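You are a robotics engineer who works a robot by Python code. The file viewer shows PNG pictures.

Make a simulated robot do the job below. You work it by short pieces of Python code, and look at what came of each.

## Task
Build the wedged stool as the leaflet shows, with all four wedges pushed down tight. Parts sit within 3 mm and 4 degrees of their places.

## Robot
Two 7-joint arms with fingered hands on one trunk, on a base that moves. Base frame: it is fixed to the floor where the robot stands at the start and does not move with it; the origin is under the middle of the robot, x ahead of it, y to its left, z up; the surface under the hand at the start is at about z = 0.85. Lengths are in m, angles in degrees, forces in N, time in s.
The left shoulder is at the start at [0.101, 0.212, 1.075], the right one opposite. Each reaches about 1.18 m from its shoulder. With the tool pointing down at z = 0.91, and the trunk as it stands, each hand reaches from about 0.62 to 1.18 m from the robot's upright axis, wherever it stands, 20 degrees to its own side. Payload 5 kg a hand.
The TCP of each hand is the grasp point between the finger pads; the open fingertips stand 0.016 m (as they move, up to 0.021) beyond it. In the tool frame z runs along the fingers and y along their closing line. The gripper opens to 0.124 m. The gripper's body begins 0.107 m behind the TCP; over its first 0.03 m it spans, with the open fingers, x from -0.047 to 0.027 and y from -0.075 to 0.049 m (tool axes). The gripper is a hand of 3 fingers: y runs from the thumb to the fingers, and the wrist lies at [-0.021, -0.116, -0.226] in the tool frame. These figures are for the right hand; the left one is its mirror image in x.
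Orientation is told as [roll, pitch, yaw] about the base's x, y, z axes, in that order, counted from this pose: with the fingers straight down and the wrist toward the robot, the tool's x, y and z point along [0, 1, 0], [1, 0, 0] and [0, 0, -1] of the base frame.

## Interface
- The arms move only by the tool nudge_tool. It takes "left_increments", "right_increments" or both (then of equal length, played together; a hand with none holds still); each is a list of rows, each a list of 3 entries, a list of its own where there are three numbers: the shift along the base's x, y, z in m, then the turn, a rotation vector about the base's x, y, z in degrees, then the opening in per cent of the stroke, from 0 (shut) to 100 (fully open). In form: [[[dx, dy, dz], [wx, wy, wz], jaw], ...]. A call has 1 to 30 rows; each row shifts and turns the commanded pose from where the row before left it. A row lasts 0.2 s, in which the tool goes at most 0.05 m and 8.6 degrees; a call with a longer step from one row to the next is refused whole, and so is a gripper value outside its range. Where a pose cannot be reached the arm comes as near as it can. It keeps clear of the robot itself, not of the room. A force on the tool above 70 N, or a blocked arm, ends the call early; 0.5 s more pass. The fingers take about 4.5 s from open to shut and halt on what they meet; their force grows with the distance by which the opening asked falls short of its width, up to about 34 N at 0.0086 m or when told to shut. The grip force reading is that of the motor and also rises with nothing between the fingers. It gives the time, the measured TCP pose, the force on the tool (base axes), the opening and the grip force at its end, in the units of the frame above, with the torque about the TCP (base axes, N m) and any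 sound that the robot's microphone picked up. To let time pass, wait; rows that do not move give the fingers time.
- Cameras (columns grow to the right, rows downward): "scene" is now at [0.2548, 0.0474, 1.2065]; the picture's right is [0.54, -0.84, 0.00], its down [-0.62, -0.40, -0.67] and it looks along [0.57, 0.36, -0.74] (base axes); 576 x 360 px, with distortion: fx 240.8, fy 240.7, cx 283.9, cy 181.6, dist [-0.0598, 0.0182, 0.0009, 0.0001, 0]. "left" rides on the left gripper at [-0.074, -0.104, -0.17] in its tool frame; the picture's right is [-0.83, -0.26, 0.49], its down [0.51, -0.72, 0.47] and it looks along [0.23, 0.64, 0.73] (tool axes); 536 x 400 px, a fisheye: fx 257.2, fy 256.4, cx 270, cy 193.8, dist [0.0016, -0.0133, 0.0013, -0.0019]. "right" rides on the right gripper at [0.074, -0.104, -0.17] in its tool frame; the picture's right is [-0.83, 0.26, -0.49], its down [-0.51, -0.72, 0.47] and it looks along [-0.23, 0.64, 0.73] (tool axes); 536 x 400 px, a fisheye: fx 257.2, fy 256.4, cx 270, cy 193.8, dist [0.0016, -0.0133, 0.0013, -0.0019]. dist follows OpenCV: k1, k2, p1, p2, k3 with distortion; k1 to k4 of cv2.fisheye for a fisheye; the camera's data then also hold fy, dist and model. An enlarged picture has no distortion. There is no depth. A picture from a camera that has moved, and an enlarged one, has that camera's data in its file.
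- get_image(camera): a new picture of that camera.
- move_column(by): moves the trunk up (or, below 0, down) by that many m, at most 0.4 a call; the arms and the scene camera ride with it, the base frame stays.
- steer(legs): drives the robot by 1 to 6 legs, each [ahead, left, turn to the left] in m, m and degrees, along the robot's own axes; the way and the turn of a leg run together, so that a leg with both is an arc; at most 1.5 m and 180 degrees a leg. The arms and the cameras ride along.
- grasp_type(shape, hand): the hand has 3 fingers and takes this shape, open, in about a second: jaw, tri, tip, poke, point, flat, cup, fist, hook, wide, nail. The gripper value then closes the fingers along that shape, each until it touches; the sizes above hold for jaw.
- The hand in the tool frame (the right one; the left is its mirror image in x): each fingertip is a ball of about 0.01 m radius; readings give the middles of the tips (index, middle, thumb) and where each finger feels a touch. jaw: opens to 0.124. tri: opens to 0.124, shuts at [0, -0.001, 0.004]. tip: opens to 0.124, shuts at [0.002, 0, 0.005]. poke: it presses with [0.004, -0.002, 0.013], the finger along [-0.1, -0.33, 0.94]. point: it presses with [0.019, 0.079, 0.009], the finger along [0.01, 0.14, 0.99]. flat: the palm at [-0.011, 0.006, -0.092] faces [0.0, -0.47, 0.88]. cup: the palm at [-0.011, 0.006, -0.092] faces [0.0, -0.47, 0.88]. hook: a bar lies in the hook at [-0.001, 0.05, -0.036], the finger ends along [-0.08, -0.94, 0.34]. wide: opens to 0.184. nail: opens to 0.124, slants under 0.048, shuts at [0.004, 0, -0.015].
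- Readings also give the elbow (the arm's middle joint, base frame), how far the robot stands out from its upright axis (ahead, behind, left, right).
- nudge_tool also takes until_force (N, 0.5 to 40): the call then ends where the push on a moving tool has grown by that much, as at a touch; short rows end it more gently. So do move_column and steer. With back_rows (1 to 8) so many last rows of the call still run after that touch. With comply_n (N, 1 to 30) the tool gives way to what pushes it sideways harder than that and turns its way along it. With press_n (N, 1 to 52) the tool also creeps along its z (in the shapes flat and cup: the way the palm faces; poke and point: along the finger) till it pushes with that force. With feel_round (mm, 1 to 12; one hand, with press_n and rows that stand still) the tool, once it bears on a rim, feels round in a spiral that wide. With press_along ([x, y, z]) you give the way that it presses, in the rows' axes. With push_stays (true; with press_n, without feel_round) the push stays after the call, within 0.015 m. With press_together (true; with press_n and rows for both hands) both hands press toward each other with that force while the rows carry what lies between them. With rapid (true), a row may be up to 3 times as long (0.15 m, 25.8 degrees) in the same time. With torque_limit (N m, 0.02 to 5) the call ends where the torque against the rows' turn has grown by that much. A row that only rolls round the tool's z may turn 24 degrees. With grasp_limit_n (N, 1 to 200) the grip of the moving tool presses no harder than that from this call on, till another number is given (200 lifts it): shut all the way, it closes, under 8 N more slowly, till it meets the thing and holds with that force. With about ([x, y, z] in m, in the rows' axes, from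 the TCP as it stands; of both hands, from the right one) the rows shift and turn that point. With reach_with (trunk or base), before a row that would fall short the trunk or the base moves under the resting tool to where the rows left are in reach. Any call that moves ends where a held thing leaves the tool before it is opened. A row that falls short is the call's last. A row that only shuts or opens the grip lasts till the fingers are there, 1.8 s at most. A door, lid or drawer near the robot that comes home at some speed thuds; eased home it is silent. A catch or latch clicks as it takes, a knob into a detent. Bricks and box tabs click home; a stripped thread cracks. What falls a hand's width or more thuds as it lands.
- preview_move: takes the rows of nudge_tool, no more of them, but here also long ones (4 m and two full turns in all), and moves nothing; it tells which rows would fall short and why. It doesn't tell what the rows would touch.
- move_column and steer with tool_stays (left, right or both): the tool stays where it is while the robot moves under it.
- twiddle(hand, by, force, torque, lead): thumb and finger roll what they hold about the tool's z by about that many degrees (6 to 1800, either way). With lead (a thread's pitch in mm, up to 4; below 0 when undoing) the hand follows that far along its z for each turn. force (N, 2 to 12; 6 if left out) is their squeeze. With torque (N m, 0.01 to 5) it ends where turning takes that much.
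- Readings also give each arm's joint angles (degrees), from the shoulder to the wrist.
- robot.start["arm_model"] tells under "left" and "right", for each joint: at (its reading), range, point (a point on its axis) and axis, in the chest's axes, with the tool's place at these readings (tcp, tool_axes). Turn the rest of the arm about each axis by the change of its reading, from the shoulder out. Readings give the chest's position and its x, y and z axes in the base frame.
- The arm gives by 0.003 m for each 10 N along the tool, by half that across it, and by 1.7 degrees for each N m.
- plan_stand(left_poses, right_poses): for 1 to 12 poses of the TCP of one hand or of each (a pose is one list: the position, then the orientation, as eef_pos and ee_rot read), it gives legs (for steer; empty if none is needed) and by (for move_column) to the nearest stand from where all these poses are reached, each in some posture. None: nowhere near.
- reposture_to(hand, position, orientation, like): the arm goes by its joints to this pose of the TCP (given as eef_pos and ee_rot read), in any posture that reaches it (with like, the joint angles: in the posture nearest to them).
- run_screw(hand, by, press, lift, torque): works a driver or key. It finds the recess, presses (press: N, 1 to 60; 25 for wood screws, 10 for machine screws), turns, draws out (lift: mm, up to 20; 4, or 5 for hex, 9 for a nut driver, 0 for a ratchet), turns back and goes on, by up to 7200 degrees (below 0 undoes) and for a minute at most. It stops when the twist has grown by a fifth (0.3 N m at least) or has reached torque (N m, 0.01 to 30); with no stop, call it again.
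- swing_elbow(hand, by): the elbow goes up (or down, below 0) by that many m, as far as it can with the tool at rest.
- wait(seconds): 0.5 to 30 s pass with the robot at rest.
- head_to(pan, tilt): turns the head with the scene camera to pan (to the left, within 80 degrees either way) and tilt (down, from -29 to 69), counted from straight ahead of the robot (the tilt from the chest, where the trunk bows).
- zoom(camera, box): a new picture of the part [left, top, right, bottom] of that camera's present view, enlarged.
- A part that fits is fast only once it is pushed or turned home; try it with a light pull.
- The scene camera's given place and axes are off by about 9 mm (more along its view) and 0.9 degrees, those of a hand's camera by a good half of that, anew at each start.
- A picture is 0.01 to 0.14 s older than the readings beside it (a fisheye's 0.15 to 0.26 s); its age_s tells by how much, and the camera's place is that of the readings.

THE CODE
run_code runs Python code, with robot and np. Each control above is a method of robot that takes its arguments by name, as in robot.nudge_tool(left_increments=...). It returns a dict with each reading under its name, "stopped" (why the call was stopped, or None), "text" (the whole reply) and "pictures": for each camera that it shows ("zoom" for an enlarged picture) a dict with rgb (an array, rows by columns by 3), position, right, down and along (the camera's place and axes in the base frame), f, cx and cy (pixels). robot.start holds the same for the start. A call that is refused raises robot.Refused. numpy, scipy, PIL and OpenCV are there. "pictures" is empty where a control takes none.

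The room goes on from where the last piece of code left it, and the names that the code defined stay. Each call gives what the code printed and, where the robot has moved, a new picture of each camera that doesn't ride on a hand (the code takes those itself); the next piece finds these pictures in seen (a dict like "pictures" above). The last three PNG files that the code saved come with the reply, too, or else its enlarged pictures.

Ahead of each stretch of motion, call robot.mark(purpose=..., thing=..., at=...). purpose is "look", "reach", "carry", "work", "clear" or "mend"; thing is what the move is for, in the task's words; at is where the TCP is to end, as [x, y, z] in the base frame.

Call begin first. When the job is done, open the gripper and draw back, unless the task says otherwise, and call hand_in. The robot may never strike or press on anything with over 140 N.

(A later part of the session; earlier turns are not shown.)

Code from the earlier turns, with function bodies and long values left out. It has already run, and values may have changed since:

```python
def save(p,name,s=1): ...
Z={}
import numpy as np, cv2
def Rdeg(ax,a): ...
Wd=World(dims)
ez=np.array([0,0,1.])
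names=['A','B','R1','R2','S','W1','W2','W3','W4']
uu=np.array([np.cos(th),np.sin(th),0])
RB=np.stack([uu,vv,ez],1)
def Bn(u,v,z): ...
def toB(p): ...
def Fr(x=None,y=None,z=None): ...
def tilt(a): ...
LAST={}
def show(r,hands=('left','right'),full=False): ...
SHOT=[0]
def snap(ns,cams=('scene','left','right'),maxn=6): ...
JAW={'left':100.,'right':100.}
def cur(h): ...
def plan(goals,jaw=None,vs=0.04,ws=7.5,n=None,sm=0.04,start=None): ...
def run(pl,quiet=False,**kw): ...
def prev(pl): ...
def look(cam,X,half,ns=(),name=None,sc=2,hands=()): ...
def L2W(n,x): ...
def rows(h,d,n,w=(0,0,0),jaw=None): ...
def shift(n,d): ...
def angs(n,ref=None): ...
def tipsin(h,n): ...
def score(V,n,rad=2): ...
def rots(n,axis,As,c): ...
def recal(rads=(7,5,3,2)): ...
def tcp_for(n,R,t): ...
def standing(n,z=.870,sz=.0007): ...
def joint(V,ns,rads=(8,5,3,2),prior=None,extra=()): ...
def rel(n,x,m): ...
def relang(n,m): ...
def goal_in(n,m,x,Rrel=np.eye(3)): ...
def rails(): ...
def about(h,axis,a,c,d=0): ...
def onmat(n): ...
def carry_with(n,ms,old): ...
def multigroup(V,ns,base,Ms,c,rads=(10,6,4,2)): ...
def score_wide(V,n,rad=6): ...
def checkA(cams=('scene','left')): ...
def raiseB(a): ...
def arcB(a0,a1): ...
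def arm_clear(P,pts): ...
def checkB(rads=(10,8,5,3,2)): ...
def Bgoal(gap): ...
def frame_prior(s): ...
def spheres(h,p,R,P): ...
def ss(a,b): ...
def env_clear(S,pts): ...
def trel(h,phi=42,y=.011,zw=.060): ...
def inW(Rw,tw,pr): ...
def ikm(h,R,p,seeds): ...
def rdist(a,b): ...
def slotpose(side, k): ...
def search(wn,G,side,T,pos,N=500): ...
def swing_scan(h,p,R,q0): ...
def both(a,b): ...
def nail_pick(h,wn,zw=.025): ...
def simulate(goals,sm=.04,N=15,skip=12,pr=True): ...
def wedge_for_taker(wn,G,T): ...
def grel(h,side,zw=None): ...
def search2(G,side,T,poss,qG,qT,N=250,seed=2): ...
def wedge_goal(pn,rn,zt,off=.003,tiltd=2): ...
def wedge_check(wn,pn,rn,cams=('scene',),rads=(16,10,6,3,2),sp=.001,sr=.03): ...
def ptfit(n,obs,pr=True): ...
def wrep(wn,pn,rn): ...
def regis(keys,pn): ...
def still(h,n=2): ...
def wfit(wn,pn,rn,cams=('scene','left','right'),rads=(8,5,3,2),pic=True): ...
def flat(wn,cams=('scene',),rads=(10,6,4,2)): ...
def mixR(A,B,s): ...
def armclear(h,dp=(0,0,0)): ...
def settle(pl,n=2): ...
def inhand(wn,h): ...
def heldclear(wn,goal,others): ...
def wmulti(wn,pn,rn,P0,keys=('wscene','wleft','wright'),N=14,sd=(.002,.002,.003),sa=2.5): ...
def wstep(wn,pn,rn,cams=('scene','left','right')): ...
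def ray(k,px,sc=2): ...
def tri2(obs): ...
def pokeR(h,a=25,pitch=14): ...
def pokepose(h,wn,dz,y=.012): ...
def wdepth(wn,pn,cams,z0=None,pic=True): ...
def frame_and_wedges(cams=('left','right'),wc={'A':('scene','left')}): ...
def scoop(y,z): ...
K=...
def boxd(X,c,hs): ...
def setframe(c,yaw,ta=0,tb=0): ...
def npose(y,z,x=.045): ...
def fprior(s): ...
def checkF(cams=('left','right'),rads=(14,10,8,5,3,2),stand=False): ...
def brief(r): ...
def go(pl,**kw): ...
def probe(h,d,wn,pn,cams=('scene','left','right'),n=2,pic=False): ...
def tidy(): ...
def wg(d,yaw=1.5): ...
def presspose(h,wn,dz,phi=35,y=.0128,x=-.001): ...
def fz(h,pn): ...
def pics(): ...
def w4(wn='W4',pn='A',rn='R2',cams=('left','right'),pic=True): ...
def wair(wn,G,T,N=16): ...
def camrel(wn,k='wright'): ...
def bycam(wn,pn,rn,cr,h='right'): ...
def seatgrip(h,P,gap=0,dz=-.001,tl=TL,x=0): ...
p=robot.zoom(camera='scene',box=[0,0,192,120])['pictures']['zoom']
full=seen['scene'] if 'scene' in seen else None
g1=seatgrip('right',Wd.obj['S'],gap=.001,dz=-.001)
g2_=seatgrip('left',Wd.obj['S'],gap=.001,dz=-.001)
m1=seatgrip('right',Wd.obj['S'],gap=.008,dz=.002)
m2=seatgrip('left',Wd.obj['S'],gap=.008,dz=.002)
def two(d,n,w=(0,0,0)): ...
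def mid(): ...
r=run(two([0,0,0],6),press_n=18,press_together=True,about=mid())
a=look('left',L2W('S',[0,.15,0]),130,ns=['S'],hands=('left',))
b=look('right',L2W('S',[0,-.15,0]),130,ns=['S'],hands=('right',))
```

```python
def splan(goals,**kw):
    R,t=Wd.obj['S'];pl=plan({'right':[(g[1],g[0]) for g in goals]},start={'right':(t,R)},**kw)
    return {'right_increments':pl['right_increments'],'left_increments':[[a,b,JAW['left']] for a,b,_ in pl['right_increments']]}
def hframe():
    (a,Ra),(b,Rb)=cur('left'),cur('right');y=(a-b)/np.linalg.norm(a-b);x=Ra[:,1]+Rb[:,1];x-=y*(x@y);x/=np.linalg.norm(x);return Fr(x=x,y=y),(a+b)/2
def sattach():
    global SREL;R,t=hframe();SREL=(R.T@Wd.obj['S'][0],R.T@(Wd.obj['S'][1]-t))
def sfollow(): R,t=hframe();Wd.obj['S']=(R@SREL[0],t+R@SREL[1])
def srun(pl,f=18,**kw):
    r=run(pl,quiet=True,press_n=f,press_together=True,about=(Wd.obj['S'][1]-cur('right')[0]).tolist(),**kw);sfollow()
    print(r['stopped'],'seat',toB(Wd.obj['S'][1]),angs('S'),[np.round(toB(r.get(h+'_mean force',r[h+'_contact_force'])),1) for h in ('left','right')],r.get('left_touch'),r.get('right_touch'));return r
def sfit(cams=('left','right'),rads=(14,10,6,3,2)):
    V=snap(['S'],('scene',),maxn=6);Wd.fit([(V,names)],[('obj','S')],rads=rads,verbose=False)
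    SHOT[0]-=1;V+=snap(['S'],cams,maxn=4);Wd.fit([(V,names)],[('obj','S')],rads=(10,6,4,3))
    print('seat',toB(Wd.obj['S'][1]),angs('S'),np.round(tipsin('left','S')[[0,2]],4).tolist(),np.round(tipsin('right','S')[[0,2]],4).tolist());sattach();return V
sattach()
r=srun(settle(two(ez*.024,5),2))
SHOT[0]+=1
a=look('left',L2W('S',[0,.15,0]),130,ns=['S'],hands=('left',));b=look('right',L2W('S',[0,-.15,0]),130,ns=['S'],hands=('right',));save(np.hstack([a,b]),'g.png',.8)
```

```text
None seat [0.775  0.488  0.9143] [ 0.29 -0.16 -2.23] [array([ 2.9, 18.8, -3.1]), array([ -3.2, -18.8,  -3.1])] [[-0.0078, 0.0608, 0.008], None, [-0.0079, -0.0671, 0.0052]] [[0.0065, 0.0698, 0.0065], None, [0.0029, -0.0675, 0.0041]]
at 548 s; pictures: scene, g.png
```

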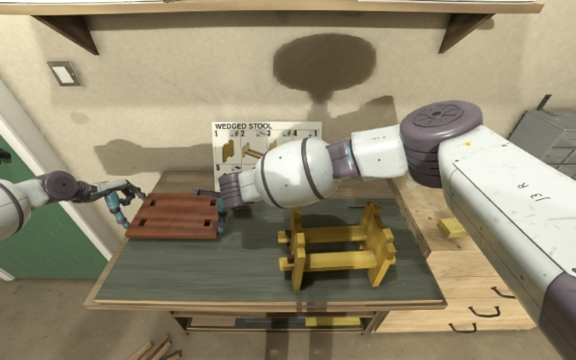

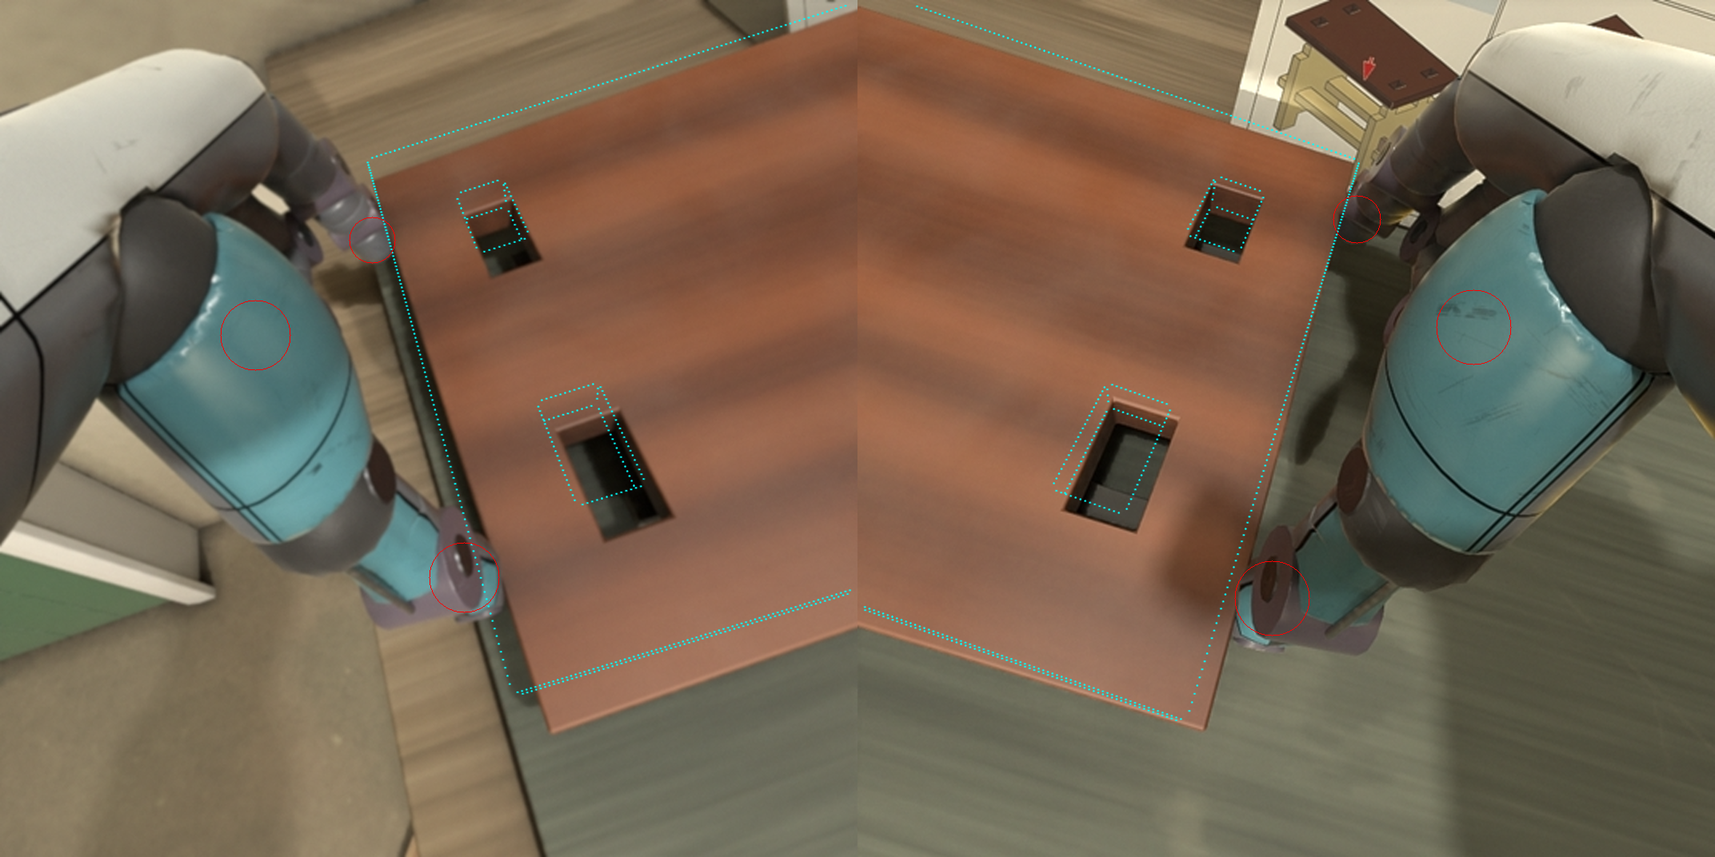

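```python
shift('S',-ez*.005-uu*.003)
V=sfit(rads=(24,16,10,6,3,2));print(LAST['left_fingertips'],LAST['right_fingertips'],LAST['left_finger_gap'],LAST['right_finger_gap'])
a=look('left',L2W('S',[-.07,.15,0]),60,ns=['S'],hands=('left',));b=look('right',L2W('S',[-.07,-.15,0]),60,ns=['S'],hands=('right',));save(np.hstack([a,b]),'g.png',.8)
look('scene',L2W('S',[0,0,0]),66,ns=['S'],name='a');
```

```text
n 1741 med 0.536 in1 0.742
seat [0.7653 0.4873 0.9066] [ 0.07 -2.44 -1.64] [[0.0716, 0.1578, 0.0024], [-0.0558, 0.1567, 0.01]] [[0.0805, -0.1563, 0.0028], [-0.0573, -0.1607, 0.0091]]
[[-0.0014, 0.0603, 0.005], [0.0133, -0.0043, -0.0575], [-0.0002, -0.0673, 0.0023]] [[0.0007, 0.0702, 0.0036], [-0.0132, -0.0036, -0.0566], [-0.0051, -0.0676, 0.0015]] 0.1041 0.1125
at 554 s; pictures: g.png, a.png
```

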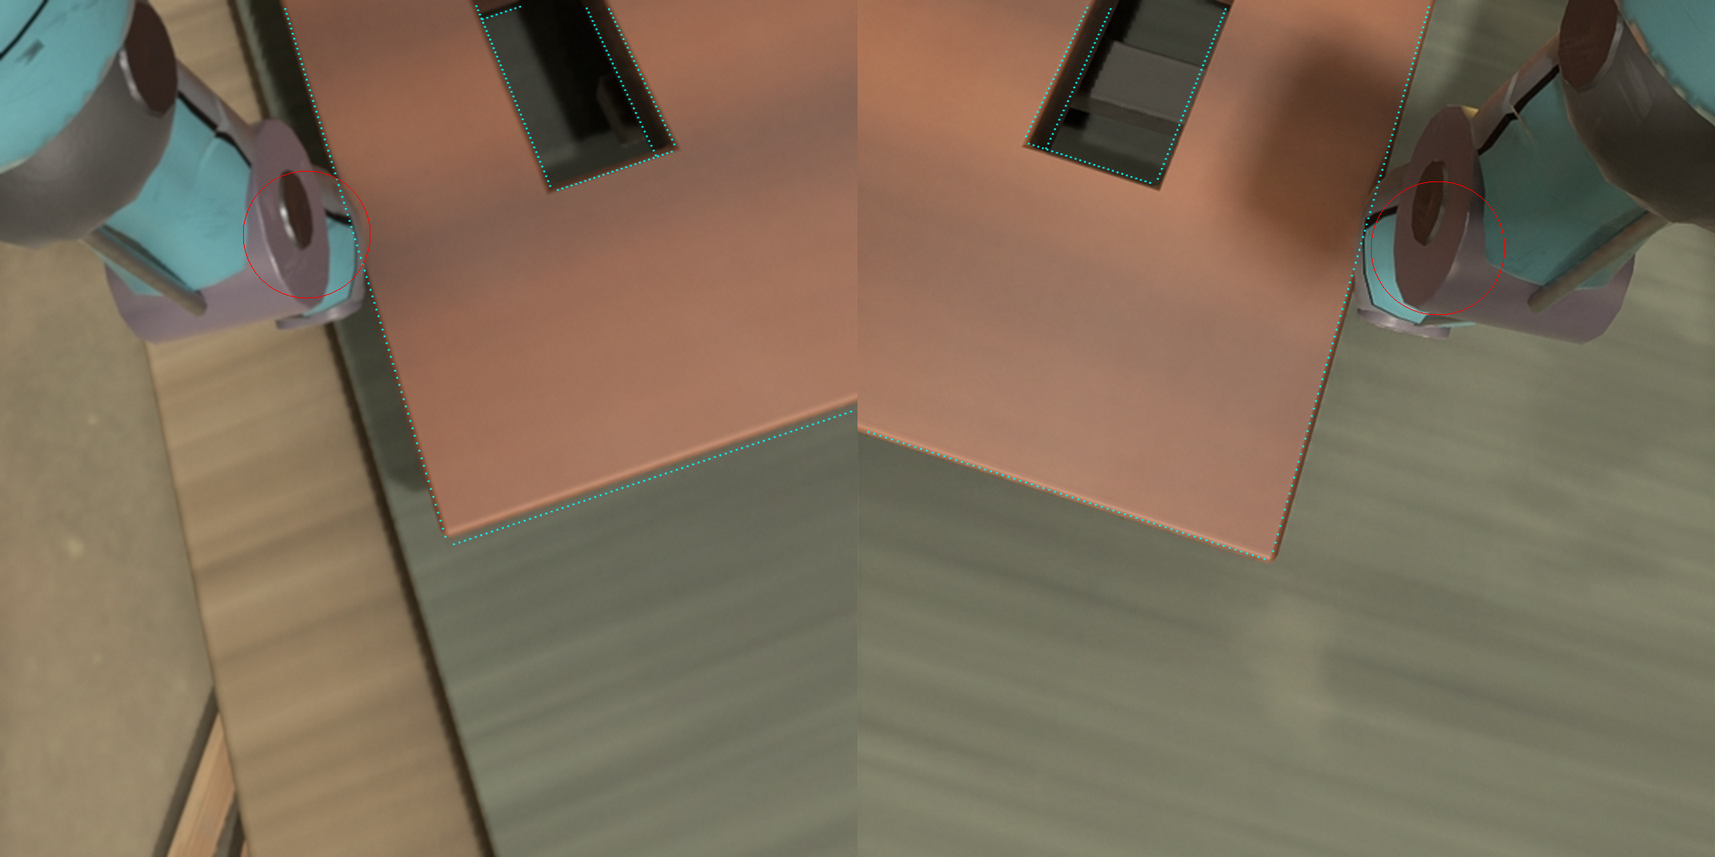

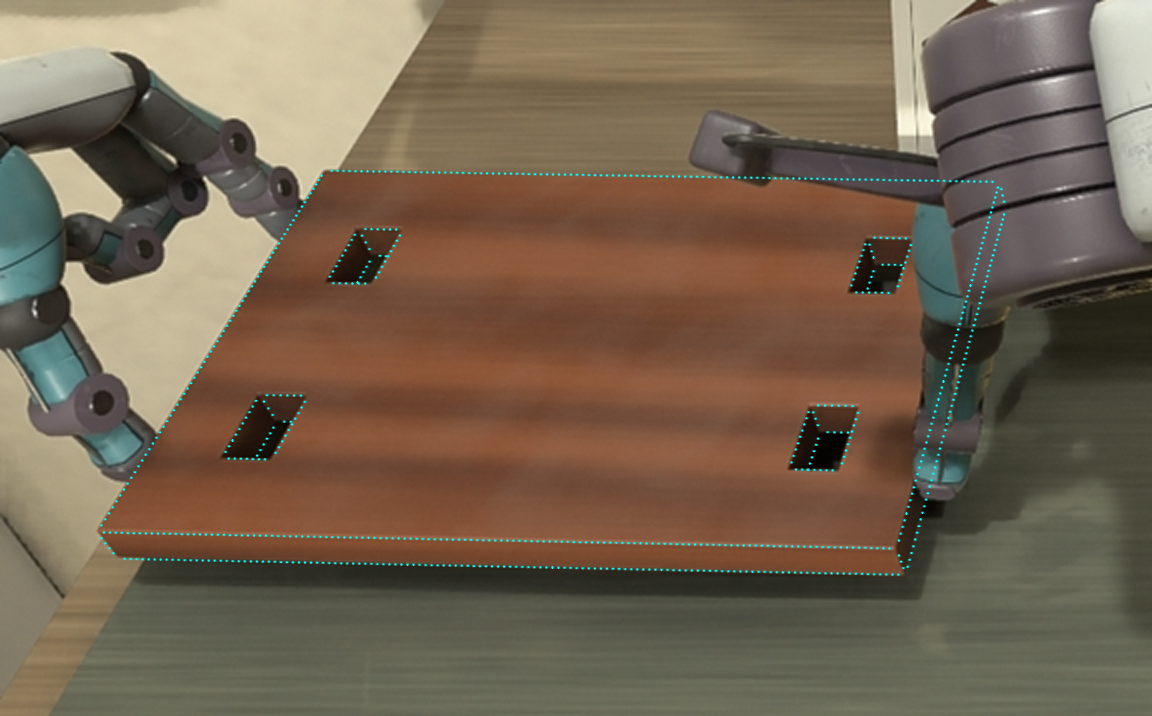

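```python
a=look('left',L2W('S',[-.07,.15,0]),60,ns=['S']);b=look('right',L2W('S',[-.07,-.15,0]),60,ns=['S']);save(np.hstack([a,b]),'g.png',.6)
r=srun(settle(two(-ez*.017+uu*.006,4),1))
show(r);armclear('right')
```

```text
None seat [0.7715 0.4865 0.8909] [-0.08 -2.03 -1.47] [array([-0.4, 20.2, -0.5]), array([ -1.1, -17.5,   2.1])] [[-0.0065, 0.0607, 0.0084], None, [-0.0057, -0.0666, 0.0053]] [[0.0068, 0.0621, 0.0079], None, [0.006, -0.0674, 0.0053]]
left uvz [0.7867 0.6453 0.9004] rot [-18.4, 0.5, 11.7] F [-0.4 20.2 -0.5] M [0.07 0.27 0.26] gap 0.1024 gf 0.0 q [75.9, 68.0, -86.5, 75.7, 105.5, -30.6, 0.1] elb [0.26 0.76 1.27]
right uvz [0.7776 0.3292 0.9005] rot [18.6, 0.4, 9.5] F [ -1.1 -17.5   2.1] M [-0.07  0.22 -0.23] gap 0.1048 gf 0.1 q [96.5, 9.0, -115.8, 85.7, 40.6, -49.6, 114.4] elb [ 0.54 -0.14  1.31]
   | left_touch: [[-0.0065, 0.0607, 0.0084], -, [-0.0057, -0.0666, 0.0053]]
   | right_touch: [[0.0068, 0.0621, 0.0079], -, [0.006, -0.0674, 0.0053]]
   | left joints allow a turn about the tool's z of: [80.0, 0.0]
   | right joints allow a turn about the tool's z of: [140.0, -160.0]
right frame 0.034 table 0.1 leaflet 0.095
at 559 s; pictures: scene, g.png
```

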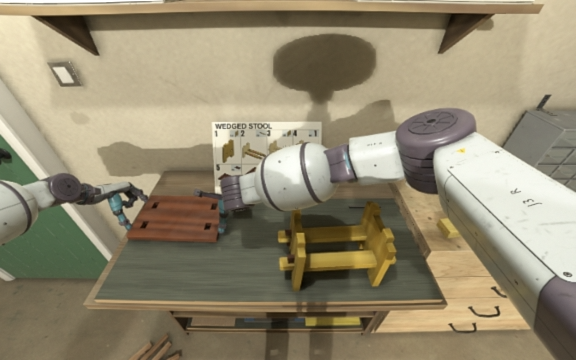

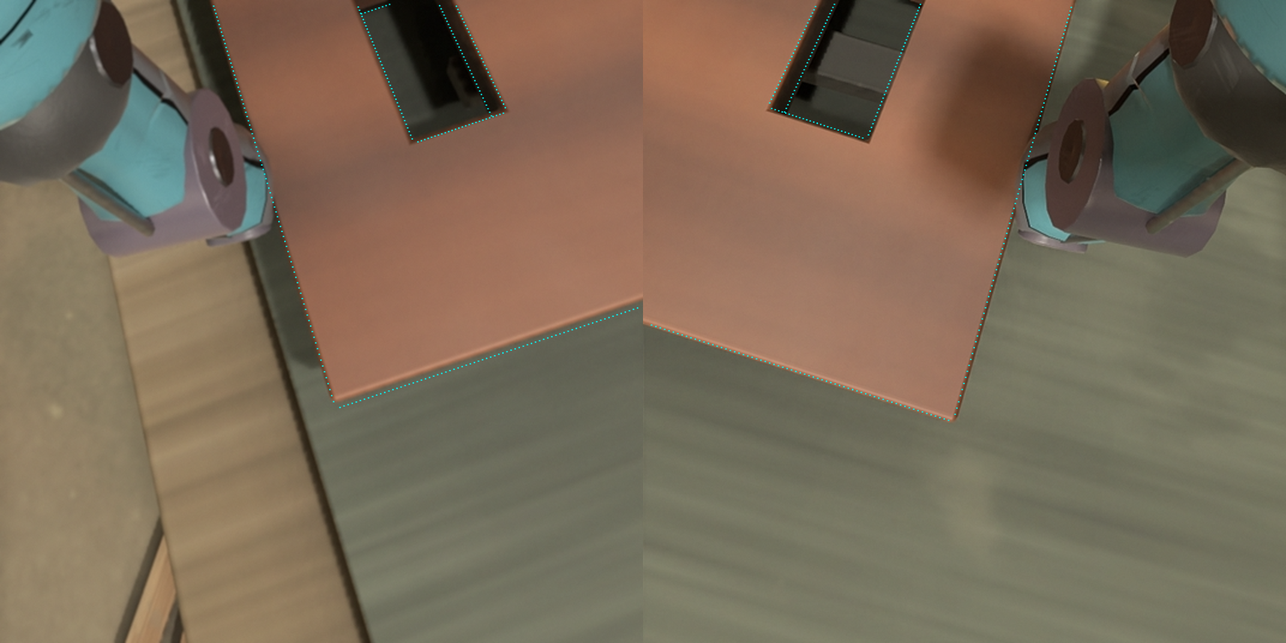

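```python
r=srun(two(-ez*.002,1),f=6)
vS=Wd.obj['S'][0][:,1]*[1,1,0]
r=run({**rows('left',vS*.018-ez*.002,3),**rows('right',-vS*.018-ez*.002,3)})
if r['stopped']: r=run({**rows('left',vS*.012,2),**rows('right',-vS*.012,2)})
Wd.obj['S']=(RB@Rdeg(ez,-1.6),Bn(.771,.487,.891))
V=snap(['S'],('scene',),4);Wd.fit([(V,names)],[('obj','S',(0,1,5))],rads=(16,12,8,5,3,2));print(toB(Wd.obj['S'][1]),angs('S'))
print(tipsin('left','S'),tipsin('right','S'));print({k:np.round(v,4) for k,v in K.items()})
look('scene',L2W('S',[0,0,0]),66,ns=['S'],name='a');
```

```text
None seat [0.7714 0.4865 0.889 ] [ 0.03 -2.19 -1.49] [array([ 1.1, 13.6,  0. ]), array([ -1.3, -13.4,   1.5])] [[-0.0078, 0.0596, 0.0071], None, [-0.0079, -0.0665, 0.0049]] [[0.0074, 0.0621, 0.0074], None, [0.007, -0.0682, 0.0047]]
left uvz [0.7889 0.659  0.8969] rot [-18.8, 0.0, 10.8] F [ 0.  -0.3 -0.3] M [0. 0. 0.] gap 0.1123 gf 0.0 q [74.0, 67.6, -84.1, 73.1, 109.8, -31.5, -6.0] elb [0.27 0.76 1.27]
right uvz [0.774  0.3144 0.8958] rot [18.9, 0.0, 10.3] F [ 0.3 -0.3 -0.3] M [0.01 0.03 0.02] gap 0.1106 gf 0.1 q [96.0, 11.1, -115.6, 87.4, 38.7, -48.9, 114.4] elb [ 0.55 -0.15  1.3 ]
   | left joints allow a turn about the tool's z of: [70.0, 0.0]
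   | right joints allow a turn about the tool's z of: [120.0, -170.0]
n 417 med 0.178 in1 0.986
[0.7707 0.487  0.891 ] [ 0.   0.  -1.8]
[[ 0.0828  0.1699  0.0029]
 [ 0.0083  0.2036  0.056 ]
 [-0.0596  0.1709  0.0046]] [[ 0.0785 -0.172   0.0026]
 [ 0.0049 -0.2032  0.0541]
 [-0.064  -0.1716  0.0039]]
{'tM': array([-0.0156, -0.0441, -0.0578]), 'tI': array([-0.0108, -0.031 , -0.0179]), 'iD': array([-0.0124,  0.0293, -0.0086]), 'iP': array([-0.0168,  0.0385, -0.039 ]), 'mD': array([ 0.0047,  0.0052, -0.0361])}
at 563 s; pictures: scene, a.png
```

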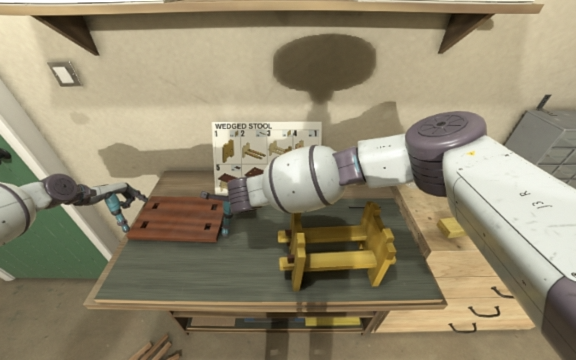

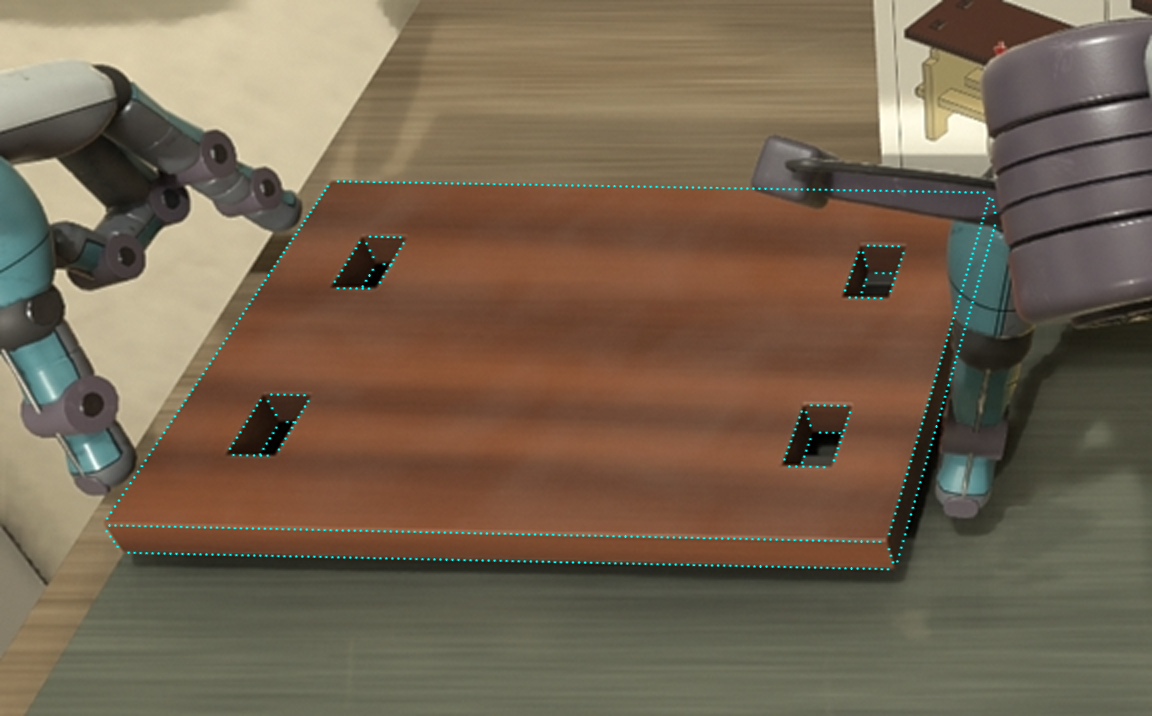

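```python
def seatgrip2(h,P,gap=0,dz=-.005,tl=16,x=0):
    s=1 if h=='left' else -1;R0,t0=P
    R=R0@RB.T@Rdeg(ez,2.0*s)@tilt(-tl*s);c=np.array([-.0065*s,.0052,-.0163])
    return t0+R0@[x+.012,s*(.15+.0097+gap),dz]-R@c,R
r=robot.swing_elbow(hand='right',by=.06);show(r,['right'])
g1=seatgrip2('right',Wd.obj['S'],gap=.008);g2_=seatgrip2('left',Wd.obj['S'],gap=.008)
simulate({'right':[g1],'left':[g2_]});prev(plan({'right':[g1],'left':[g2_]}))
r=go({**rows('left',[0,0,0],4,jaw=0),**rows('right',[0,0,0],4,jaw=0)},grasp_limit_n=25);print(r['left_fingertips'],r['right_fingertips'])
```

```text
right uvz [0.7762 0.3139 0.8968] rot [19.1, 0.1, 10.2] F [-0.  -0.1  0. ] M [0.01 0.02 0.03] gap 0.1167 gf 0.1 q [104.8, 5.8, -128.3, 87.4, 41.1, -41.9, 126.2] elb [ 0.54 -0.11  1.37]
L err 0.000 fingers 0.516 arm 0.478 table 0.070 leaflet 0.256 | R err 0.000 fingers 0.148 arm 0.034 table 0.070 leaflet 0.084 | hands 0.239 {'left': [74, 67, -88, 75, 102, -27, 2], 'right': [103, 3, -129, 85, 42, -45, 126]}
2 rows: every row is in reach
left fingertips at the last pose, as now bent (base frame): [[0.691, 0.821, 0.865], [0.613, 0.834, 0.92], [0.552, 0.792, 0.866]]
right fingertips at the last pose, as now bent (base frame): [[0.756, 0.488, 0.865], [0.686, 0.448, 0.92], [0.613, 0.466, 0.866]]
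left uvz [0.7889 0.6589 0.8972] rot [-18.8, 0.0, 10.8] F [-0.1  0.2  0.2] M [ 0.    0.02 -0.02] gap 0.0001 gf 2.8 q [74.1, 67.7, -84.1, 73.2, 109.7, -31.5, -5.9] elb [0.26 0.76 1.27]
right uvz [0.7759 0.3142 0.8968] rot [19.0, -0.1, 10.2] F [-0.7 -0.2  0. ] M [ 0.   -0.03  0.04] gap 0.0 gf 2.4 q [104.8, 5.8, -128.3, 87.4, 41.2, -41.9, 126.1] elb [ 0.54 -0.11  1.37]
   | left_mean force: [0.03, 0.02, 0.07]
   | right_mean force: [-0.11, -0.02, 0.03]
   | left joints allow a turn about the tool's z of: [70.0, 0.0]
   | right joints allow a turn about the tool's z of: [130.0, -170.0]
[[-0.0068, 0.0057, -0.0144], [0.0131, -0.0042, -0.0619], [-0.002, -0.0104, -0.0161]] [[0.0069, 0.0063, -0.0149], [-0.0119, -0.0041, -0.0639], [0.0032, -0.0108, -0.0176]]
at 572 s; pictures: scene
```

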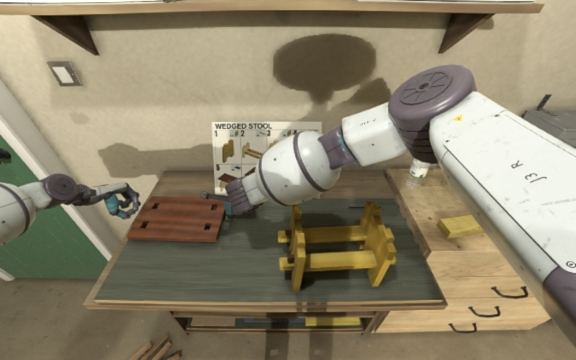

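```python
e1=seatgrip2('right',Wd.obj['S'],gap=.001);e2=seatgrip2('left',Wd.obj['S'],gap=.001)
r=go(settle(plan({'right':[g1,e1],'left':[g2_,e2]},vs=.008,sm=.02),2));print(tipsin('left','S'),tipsin('right','S'));armclear('right')
sattach();r=srun(two([0,0,0],6),f=26);print(tipsin('left','S'),tipsin('right','S'),r['left_gripper_force'],r['right_gripper_force'])
V=sfit()
r=srun(settle(two(ez*.02,5),2),f=26);print(r['left_gripper_force'],r['right_gripper_force'])
V=sfit(rads=(24,16,10,6,3,2))
a=look('left',L2W('S',[0,.15,0]),80,ns=['S'],hands=('left',));b=look('right',L2W('S',[0,-.15,0]),80,ns=['S'],hands=('right',));save(np.hstack([a,b]),'g.png',.8)
look('scene',L2W('S',[0,0,0]),66,ns=['S'],name='a');
```

```text
right uvz [0.7737 0.3251 0.868 ] rot [16.1, 0.3, 8.6] F [0.4 0.1 0. ] M [-0.03  0.03 -0.02] gap 0.0 gf 2.4 q [95.1, 7.4, -117.6, 84.0, 39.4, -51.1, 115.6] elb [ 0.54 -0.12  1.29]
left uvz [0.7817 0.6481 0.8671] rot [-16.2, -0.2, 12.3] F [ 0.2  0.2 -0.2] M [-0.02  0.   -0.02] gap 0.0001 gf 2.7 q [74.3, 67.4, -88.0, 75.7, 101.6, -26.7, 2.5] elb [0.26 0.76 1.26]
   | left_mean force: [0.13, 0.28, 0.45]
   | right_mean force: [0.1, -0.05, -0.3]
   | left joints allow a turn about the tool's z of: [0.0, 0.0]
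   | right joints allow a turn about the tool's z of: [130.0, -160.0]
[[ 0.0116  0.159  -0.0082]
 [ 0.0012  0.1914  0.0345]
 [-0.0057  0.1637 -0.0064]] [[ 0.0146 -0.1594 -0.0068]
 [ 0.0033 -0.1907  0.0351]
 [-0.0026 -0.1632 -0.0051]]
right frame 0.011 table 0.069 leaflet 0.083
None seat [0.7713 0.4877 0.891 ] [ 0.61 -0.16 -1.22] [array([ 0.3, 20.7, -1.1]), array([ -1.2, -20.6,   0.6])] [[-0.0098, 0.003, -0.014], None, None] [[0.0081, 0.0022, -0.0133], None, None]
[[ 0.012   0.1559 -0.0074]
 [ 0.0009  0.1925  0.041 ]
 [-0.0017  0.1613 -0.0063]] [[ 0.0124 -0.1564 -0.0058]
 [ 0.0035 -0.1888  0.0424]
 [-0.0015 -0.161  -0.0062]] 22.5 25.3
n 1740 med 0.481 in1 0.778
seat [0.771  0.4875 0.8914] [ 0.23 -0.2  -0.98] [[0.0129, 0.1561, -0.0068], [-0.0007, 0.1615, -0.0056]] [[0.012, -0.1563, -0.0072], [-0.0019, -0.1608, -0.0077]]
None seat [0.7701 0.4877 0.9104] [-0.1  -0.14 -0.79] [array([ 1.2, 26.8, -1.5]), array([ -0.8, -26.6,  -3.3])] [[-0.0094, 0.0039, -0.0141], None, None] [[0.0085, 0.003, -0.0134], None, None]
25.1 24.9
n 1829 med 0.85 in1 0.569
seat [0.7715 0.4869 0.907 ] [-0.2  -7.63 -1.5 ] [[0.0094, 0.1584, -0.0036], [-0.0045, 0.1615, -0.0009]] [[0.0122, -0.1549, -0.0059], [-0.0018, -0.1595, -0.004]]
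at 578 s; pictures: scene, g.png, a.png
```

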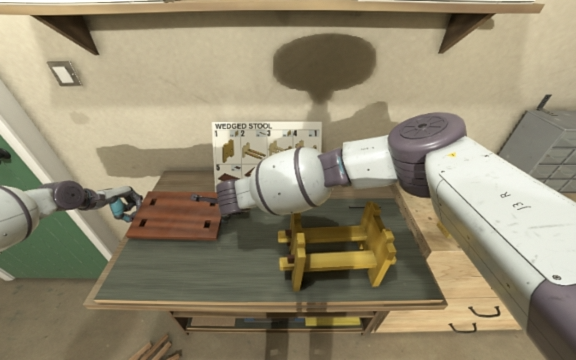

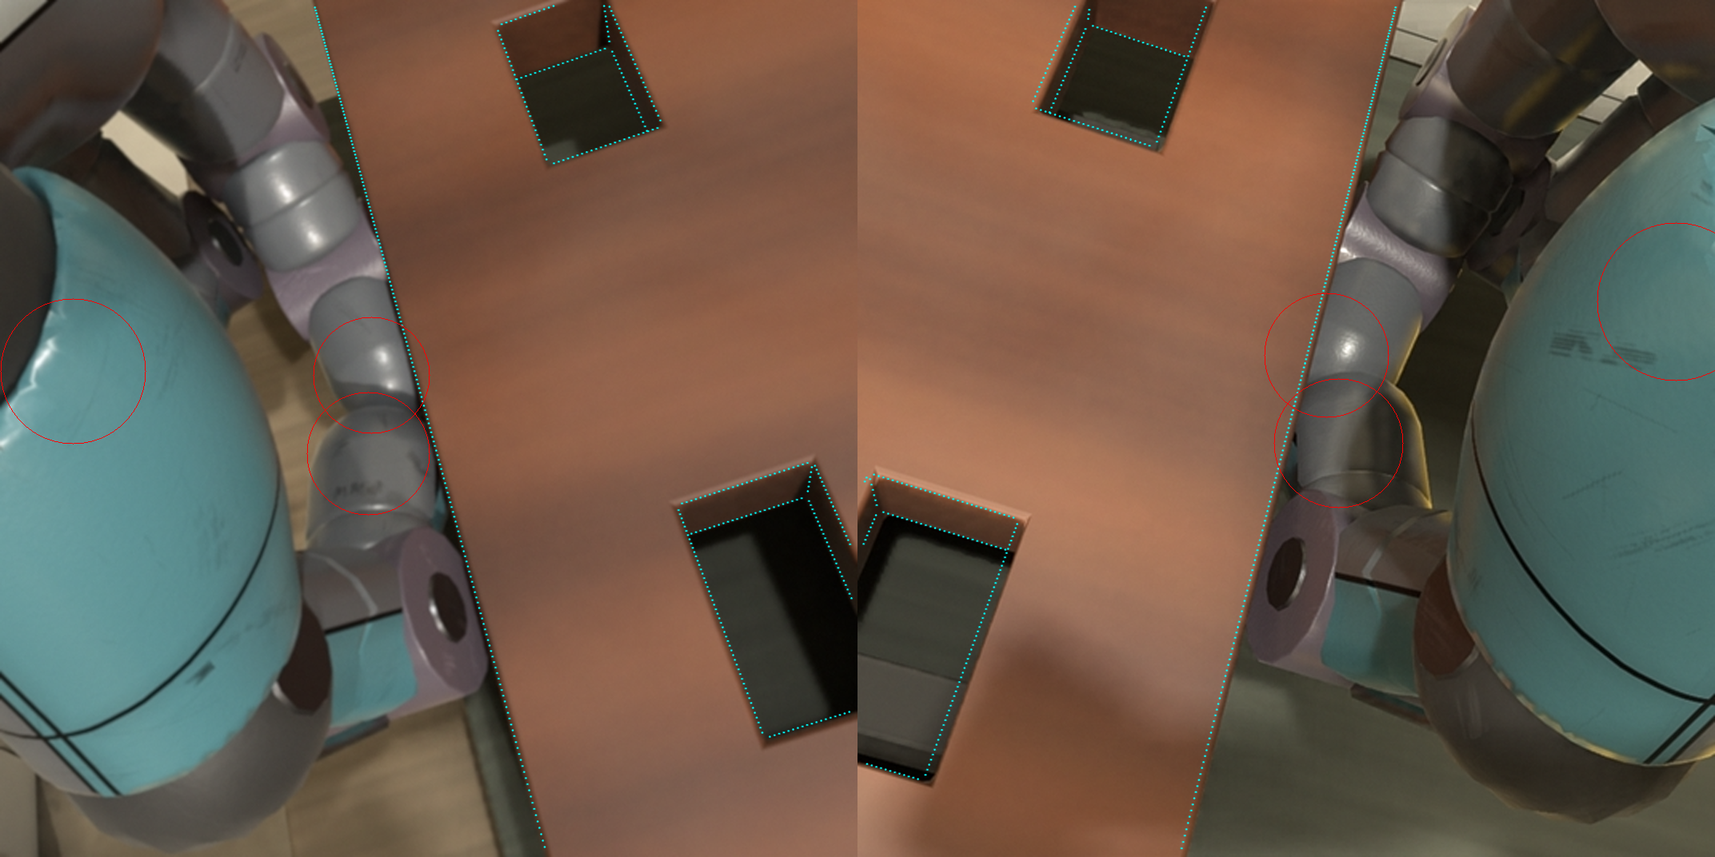

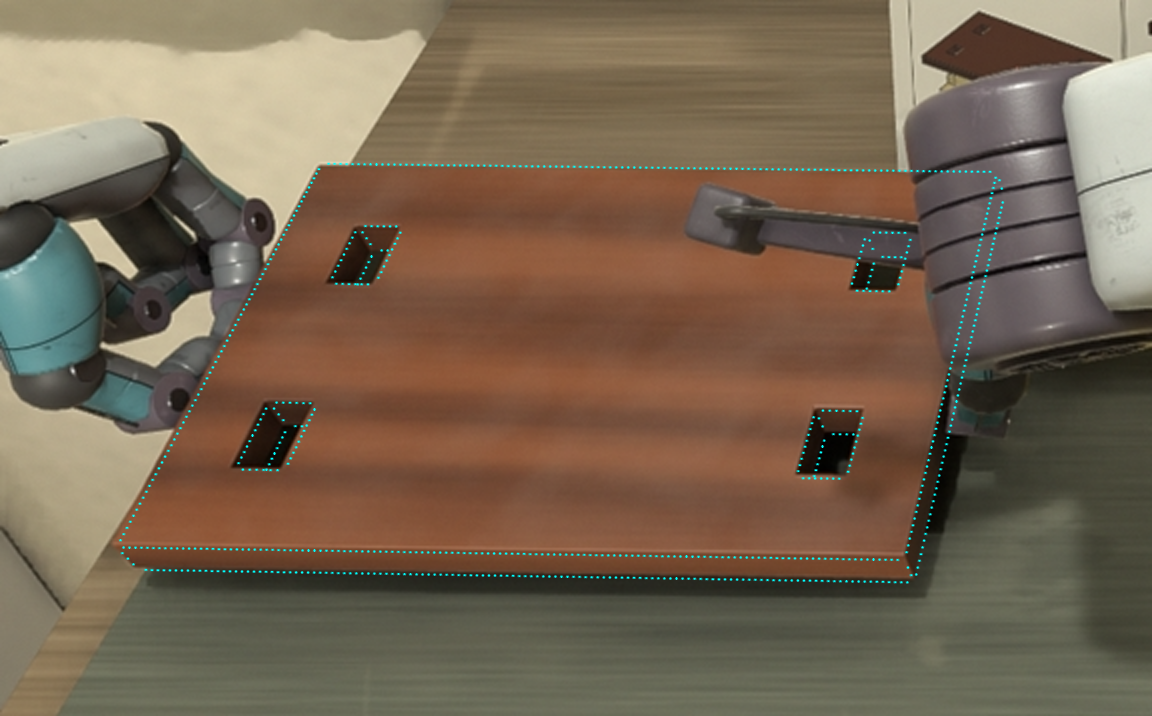

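```python
def cop(r):
    o=[]
    for h in ('left','right'):
        R,t=Wd.obj['S'];F=np.array(r[h+'_contact_force'])@R;M=np.array(r[h+'_moment'])@R;p=(cur(h)[0]-t)@R
        o.append(round(p[0]+M[2]/F[1],4))
    print('centre of push x',o)
cop(LAST)
r=srun(two(-ez*.0195,4),f=12)
Wd.obj['S']=(RB@Rdeg(ez,-1.3),Bn(.771,.487,.891));vS=Wd.obj['S'][0][:,1];uS=Wd.obj['S'][0][:,0]
def seatgrip2(h,P,gap=0,dz=-.0045,tl=16,x=0):
    s=1 if h=='left' else -1;R0,t0=P
    R=R0@RB.T@Rdeg(ez,11.0*s)@tilt(-tl*s);c=np.array([-.0065*s,.0052,-.0163])
    return t0+R0@[x+.018,s*(.15+.0097+gap),dz]-R@c,R
r=run(settle({**rows('left',vS*.012,2),**rows('right',-vS*.012,2)},1),quiet=True);print(r['stopped'])
if r['stopped']: r=run(settle({**rows('left',vS*.006,2),**rows('right',-vS*.006,2)},1),quiet=True)
V=snap(['S'],('scene',),4);Wd.fit([(V,names)],[('obj','S',(0,1,5))],rads=(16,12,8,5,3,2));print(toB(Wd.obj['S'][1]),angs('S'));print(tipsin('left','S'),tipsin('right','S'))
e1=seatgrip2('right',Wd.obj['S'],gap=.002);e2=seatgrip2('left',Wd.obj['S'],gap=.002)
pl=settle(plan({'right':[e1],'left':[e2]},vs=.008,ws=4),1);prev(pl);simulate({'right':[e1],'left':[e2]})
look('scene',L2W('S',[0,0,0]),66,ns=['S'],name='a');
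```

```text
centre of push x [np.float64(0.0124), np.float64(0.0135)]
None seat [0.771  0.4865 0.8884] [-0.32 -7.52 -2.19] [array([ 1. , 14.6,  0.6]), array([  0.1, -12.6,  -0.9])] [[-0.0157, 0.024, -0.0165], None, None] [[0.0147, 0.0242, -0.0177], None, None]
None
n 421 med 0.162 in1 0.983
[0.7674 0.4828 0.891 ] [ 0.    0.   -1.72]
[[ 0.0181  0.1679 -0.0052]
 [ 0.0054  0.2009  0.0422]
 [-0.0023  0.1741 -0.004 ]] [[ 0.0142 -0.1609 -0.0031]
 [ 0.0049 -0.1938  0.0442]
 [-0.0001 -0.1662 -0.0016]]
6 rows: every row is in reach
left fingertips at the last pose, as now bent (base frame): [[0.637, 0.798, 0.885], [0.614, 0.824, 0.932], [0.616, 0.795, 0.886]]
right fingertips at the last pose, as now bent (base frame): [[0.694, 0.482, 0.884], [0.686, 0.449, 0.931], [0.68, 0.476, 0.886]]
L err 0.000 fingers 0.501 arm 0.451 table 0.071 leaflet 0.249 | R err 0.000 fingers 0.152 arm 0.008 table 0.071 leaflet 0.082 | hands 0.192 {'left': [76, 68, -91, 80, 82, -25, 30], 'right': [93, 7, -115, 84, 39, -59, 121]}
at 581 s; pictures: scene, a.png
```

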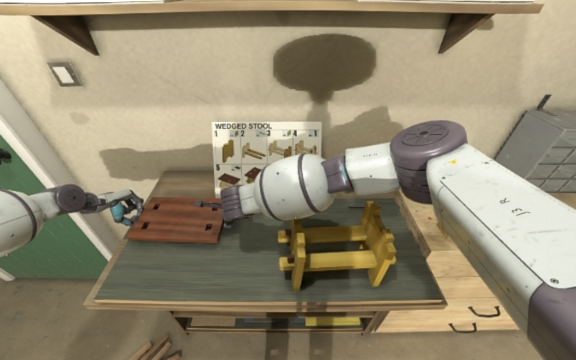

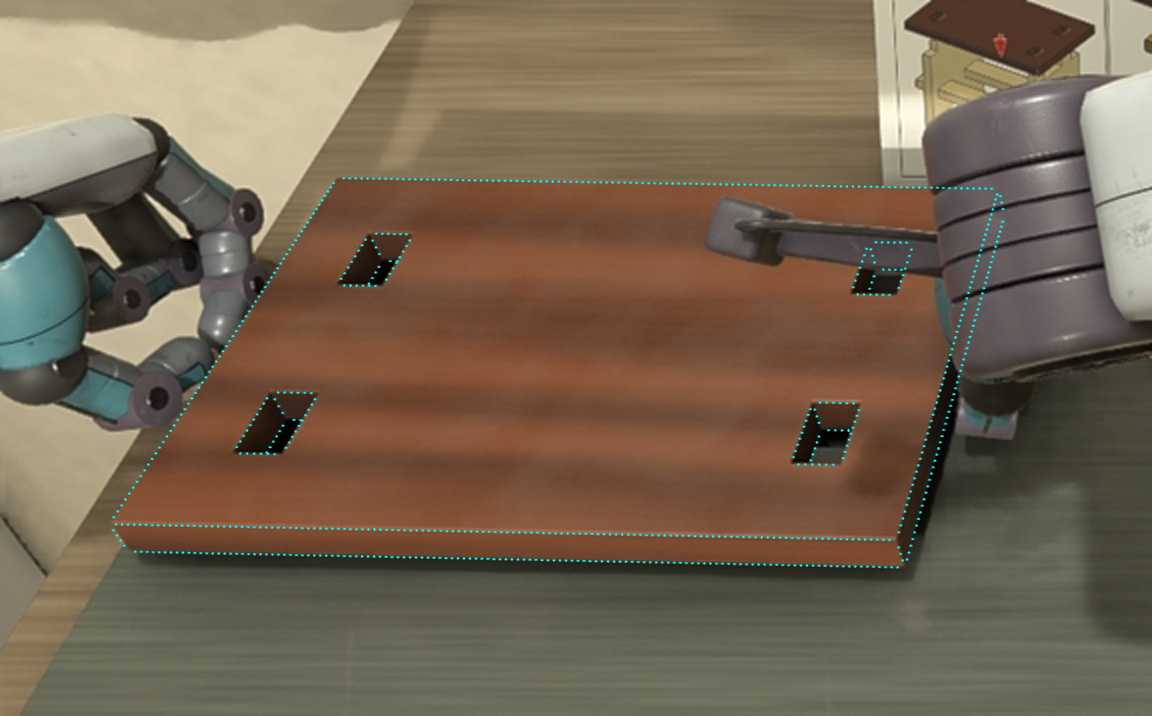

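```python
r=go(pl,quiet=True);armclear('right')
sattach();r=srun(two([0,0,0],7),f=30);cop(r);print(tipsin('left','S'),tipsin('right','S'),r['left_gripper_force'],r['right_gripper_force']);armclear('right')
```

```text
right frame 0.007 table 0.068 leaflet 0.08
None seat [0.7676 0.4838 0.8922] [ 0.09  0.1  -0.9 ] [array([ 0.6, 21.7,  0. ]), array([ -2.1, -22.2,   1.8])] [[-0.0094, 0.0031, -0.0151], None, [-0.0072, -0.0344, -0.0225]] [[0.0089, 0.0026, -0.0139], None, [0.0061, -0.0349, -0.0212]]
centre of push x [np.float64(0.0141), np.float64(0.0093)]
[[ 0.0196  0.1554 -0.0055]
 [ 0.0051  0.1876  0.0432]
 [ 0.0053  0.1596 -0.0051]] [[ 0.0191 -0.1556 -0.0093]
 [ 0.0032 -0.1871  0.0394]
 [ 0.0058 -0.1596 -0.0072]] 24.9 25.1
right frame 0.007 table 0.068 leaflet 0.078
at 584 s; pictures: scene
```

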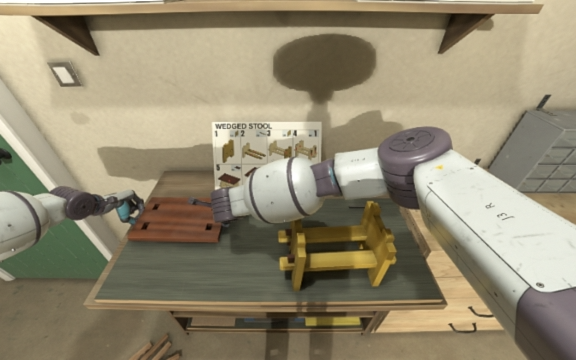

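```python
r=go(settle({**rows('left',[0,0,0],2,w=[0,0,4]),**rows('right',[0,0,0],2,w=[0,0,-3])},2),press_n=30,press_together=True,quiet=True);cop(r)
V=sfit()
r=srun(settle(two(ez*.025,5),2),f=30);cop(r)
V=sfit(rads=(24,16,10,6,3,2))
a=look('left',L2W('S',[0,.15,0]),80,ns=['S'],hands=('left',));b=look('right',L2W('S',[0,-.15,0]),80,ns=['S'],hands=('right',));save(np.hstack([a,b]),'g.png',.8)
look('scene',L2W('S',[0,0,0]),66,ns=['S'],name='a');
```

```text
centre of push x [np.float64(0.0055), np.float64(0.002)]
n 1729 med 0.489 in1 0.728
seat [0.7683 0.4836 0.8908] [ 0.07  0.13 -0.59] [[0.0194, 0.156, -0.0038], [0.0042, 0.1611, -0.0034]] [[0.0189, -0.1557, -0.0057], [0.0045, -0.1615, -0.0054]]
None seat [0.769  0.483  0.9133] [ 0.74  0.16 -0.27] [array([ 0.2, 29.5, -2.6]), array([ -0.6, -29.6,  -3.2])] [[-0.009, 0.0013, -0.0141], None, [-0.0045, -0.0346, -0.0222]] [[0.0089, 0.0032, -0.0141], None, [0.0041, -0.0344, -0.0232]]
centre of push x [np.float64(0.0073), np.float64(0.0036)]
n 1961 med 0.698 in1 0.711
seat [0.769  0.4824 0.9138] [ 0.39 -0.21 -0.38] [[0.019, 0.1571, -0.0035], [0.0039, 0.1622, -0.003]] [[0.0177, -0.1563, -0.0084], [0.0047, -0.1608, -0.0069]]
at 587 s; pictures: scene, g.png, a.png
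```

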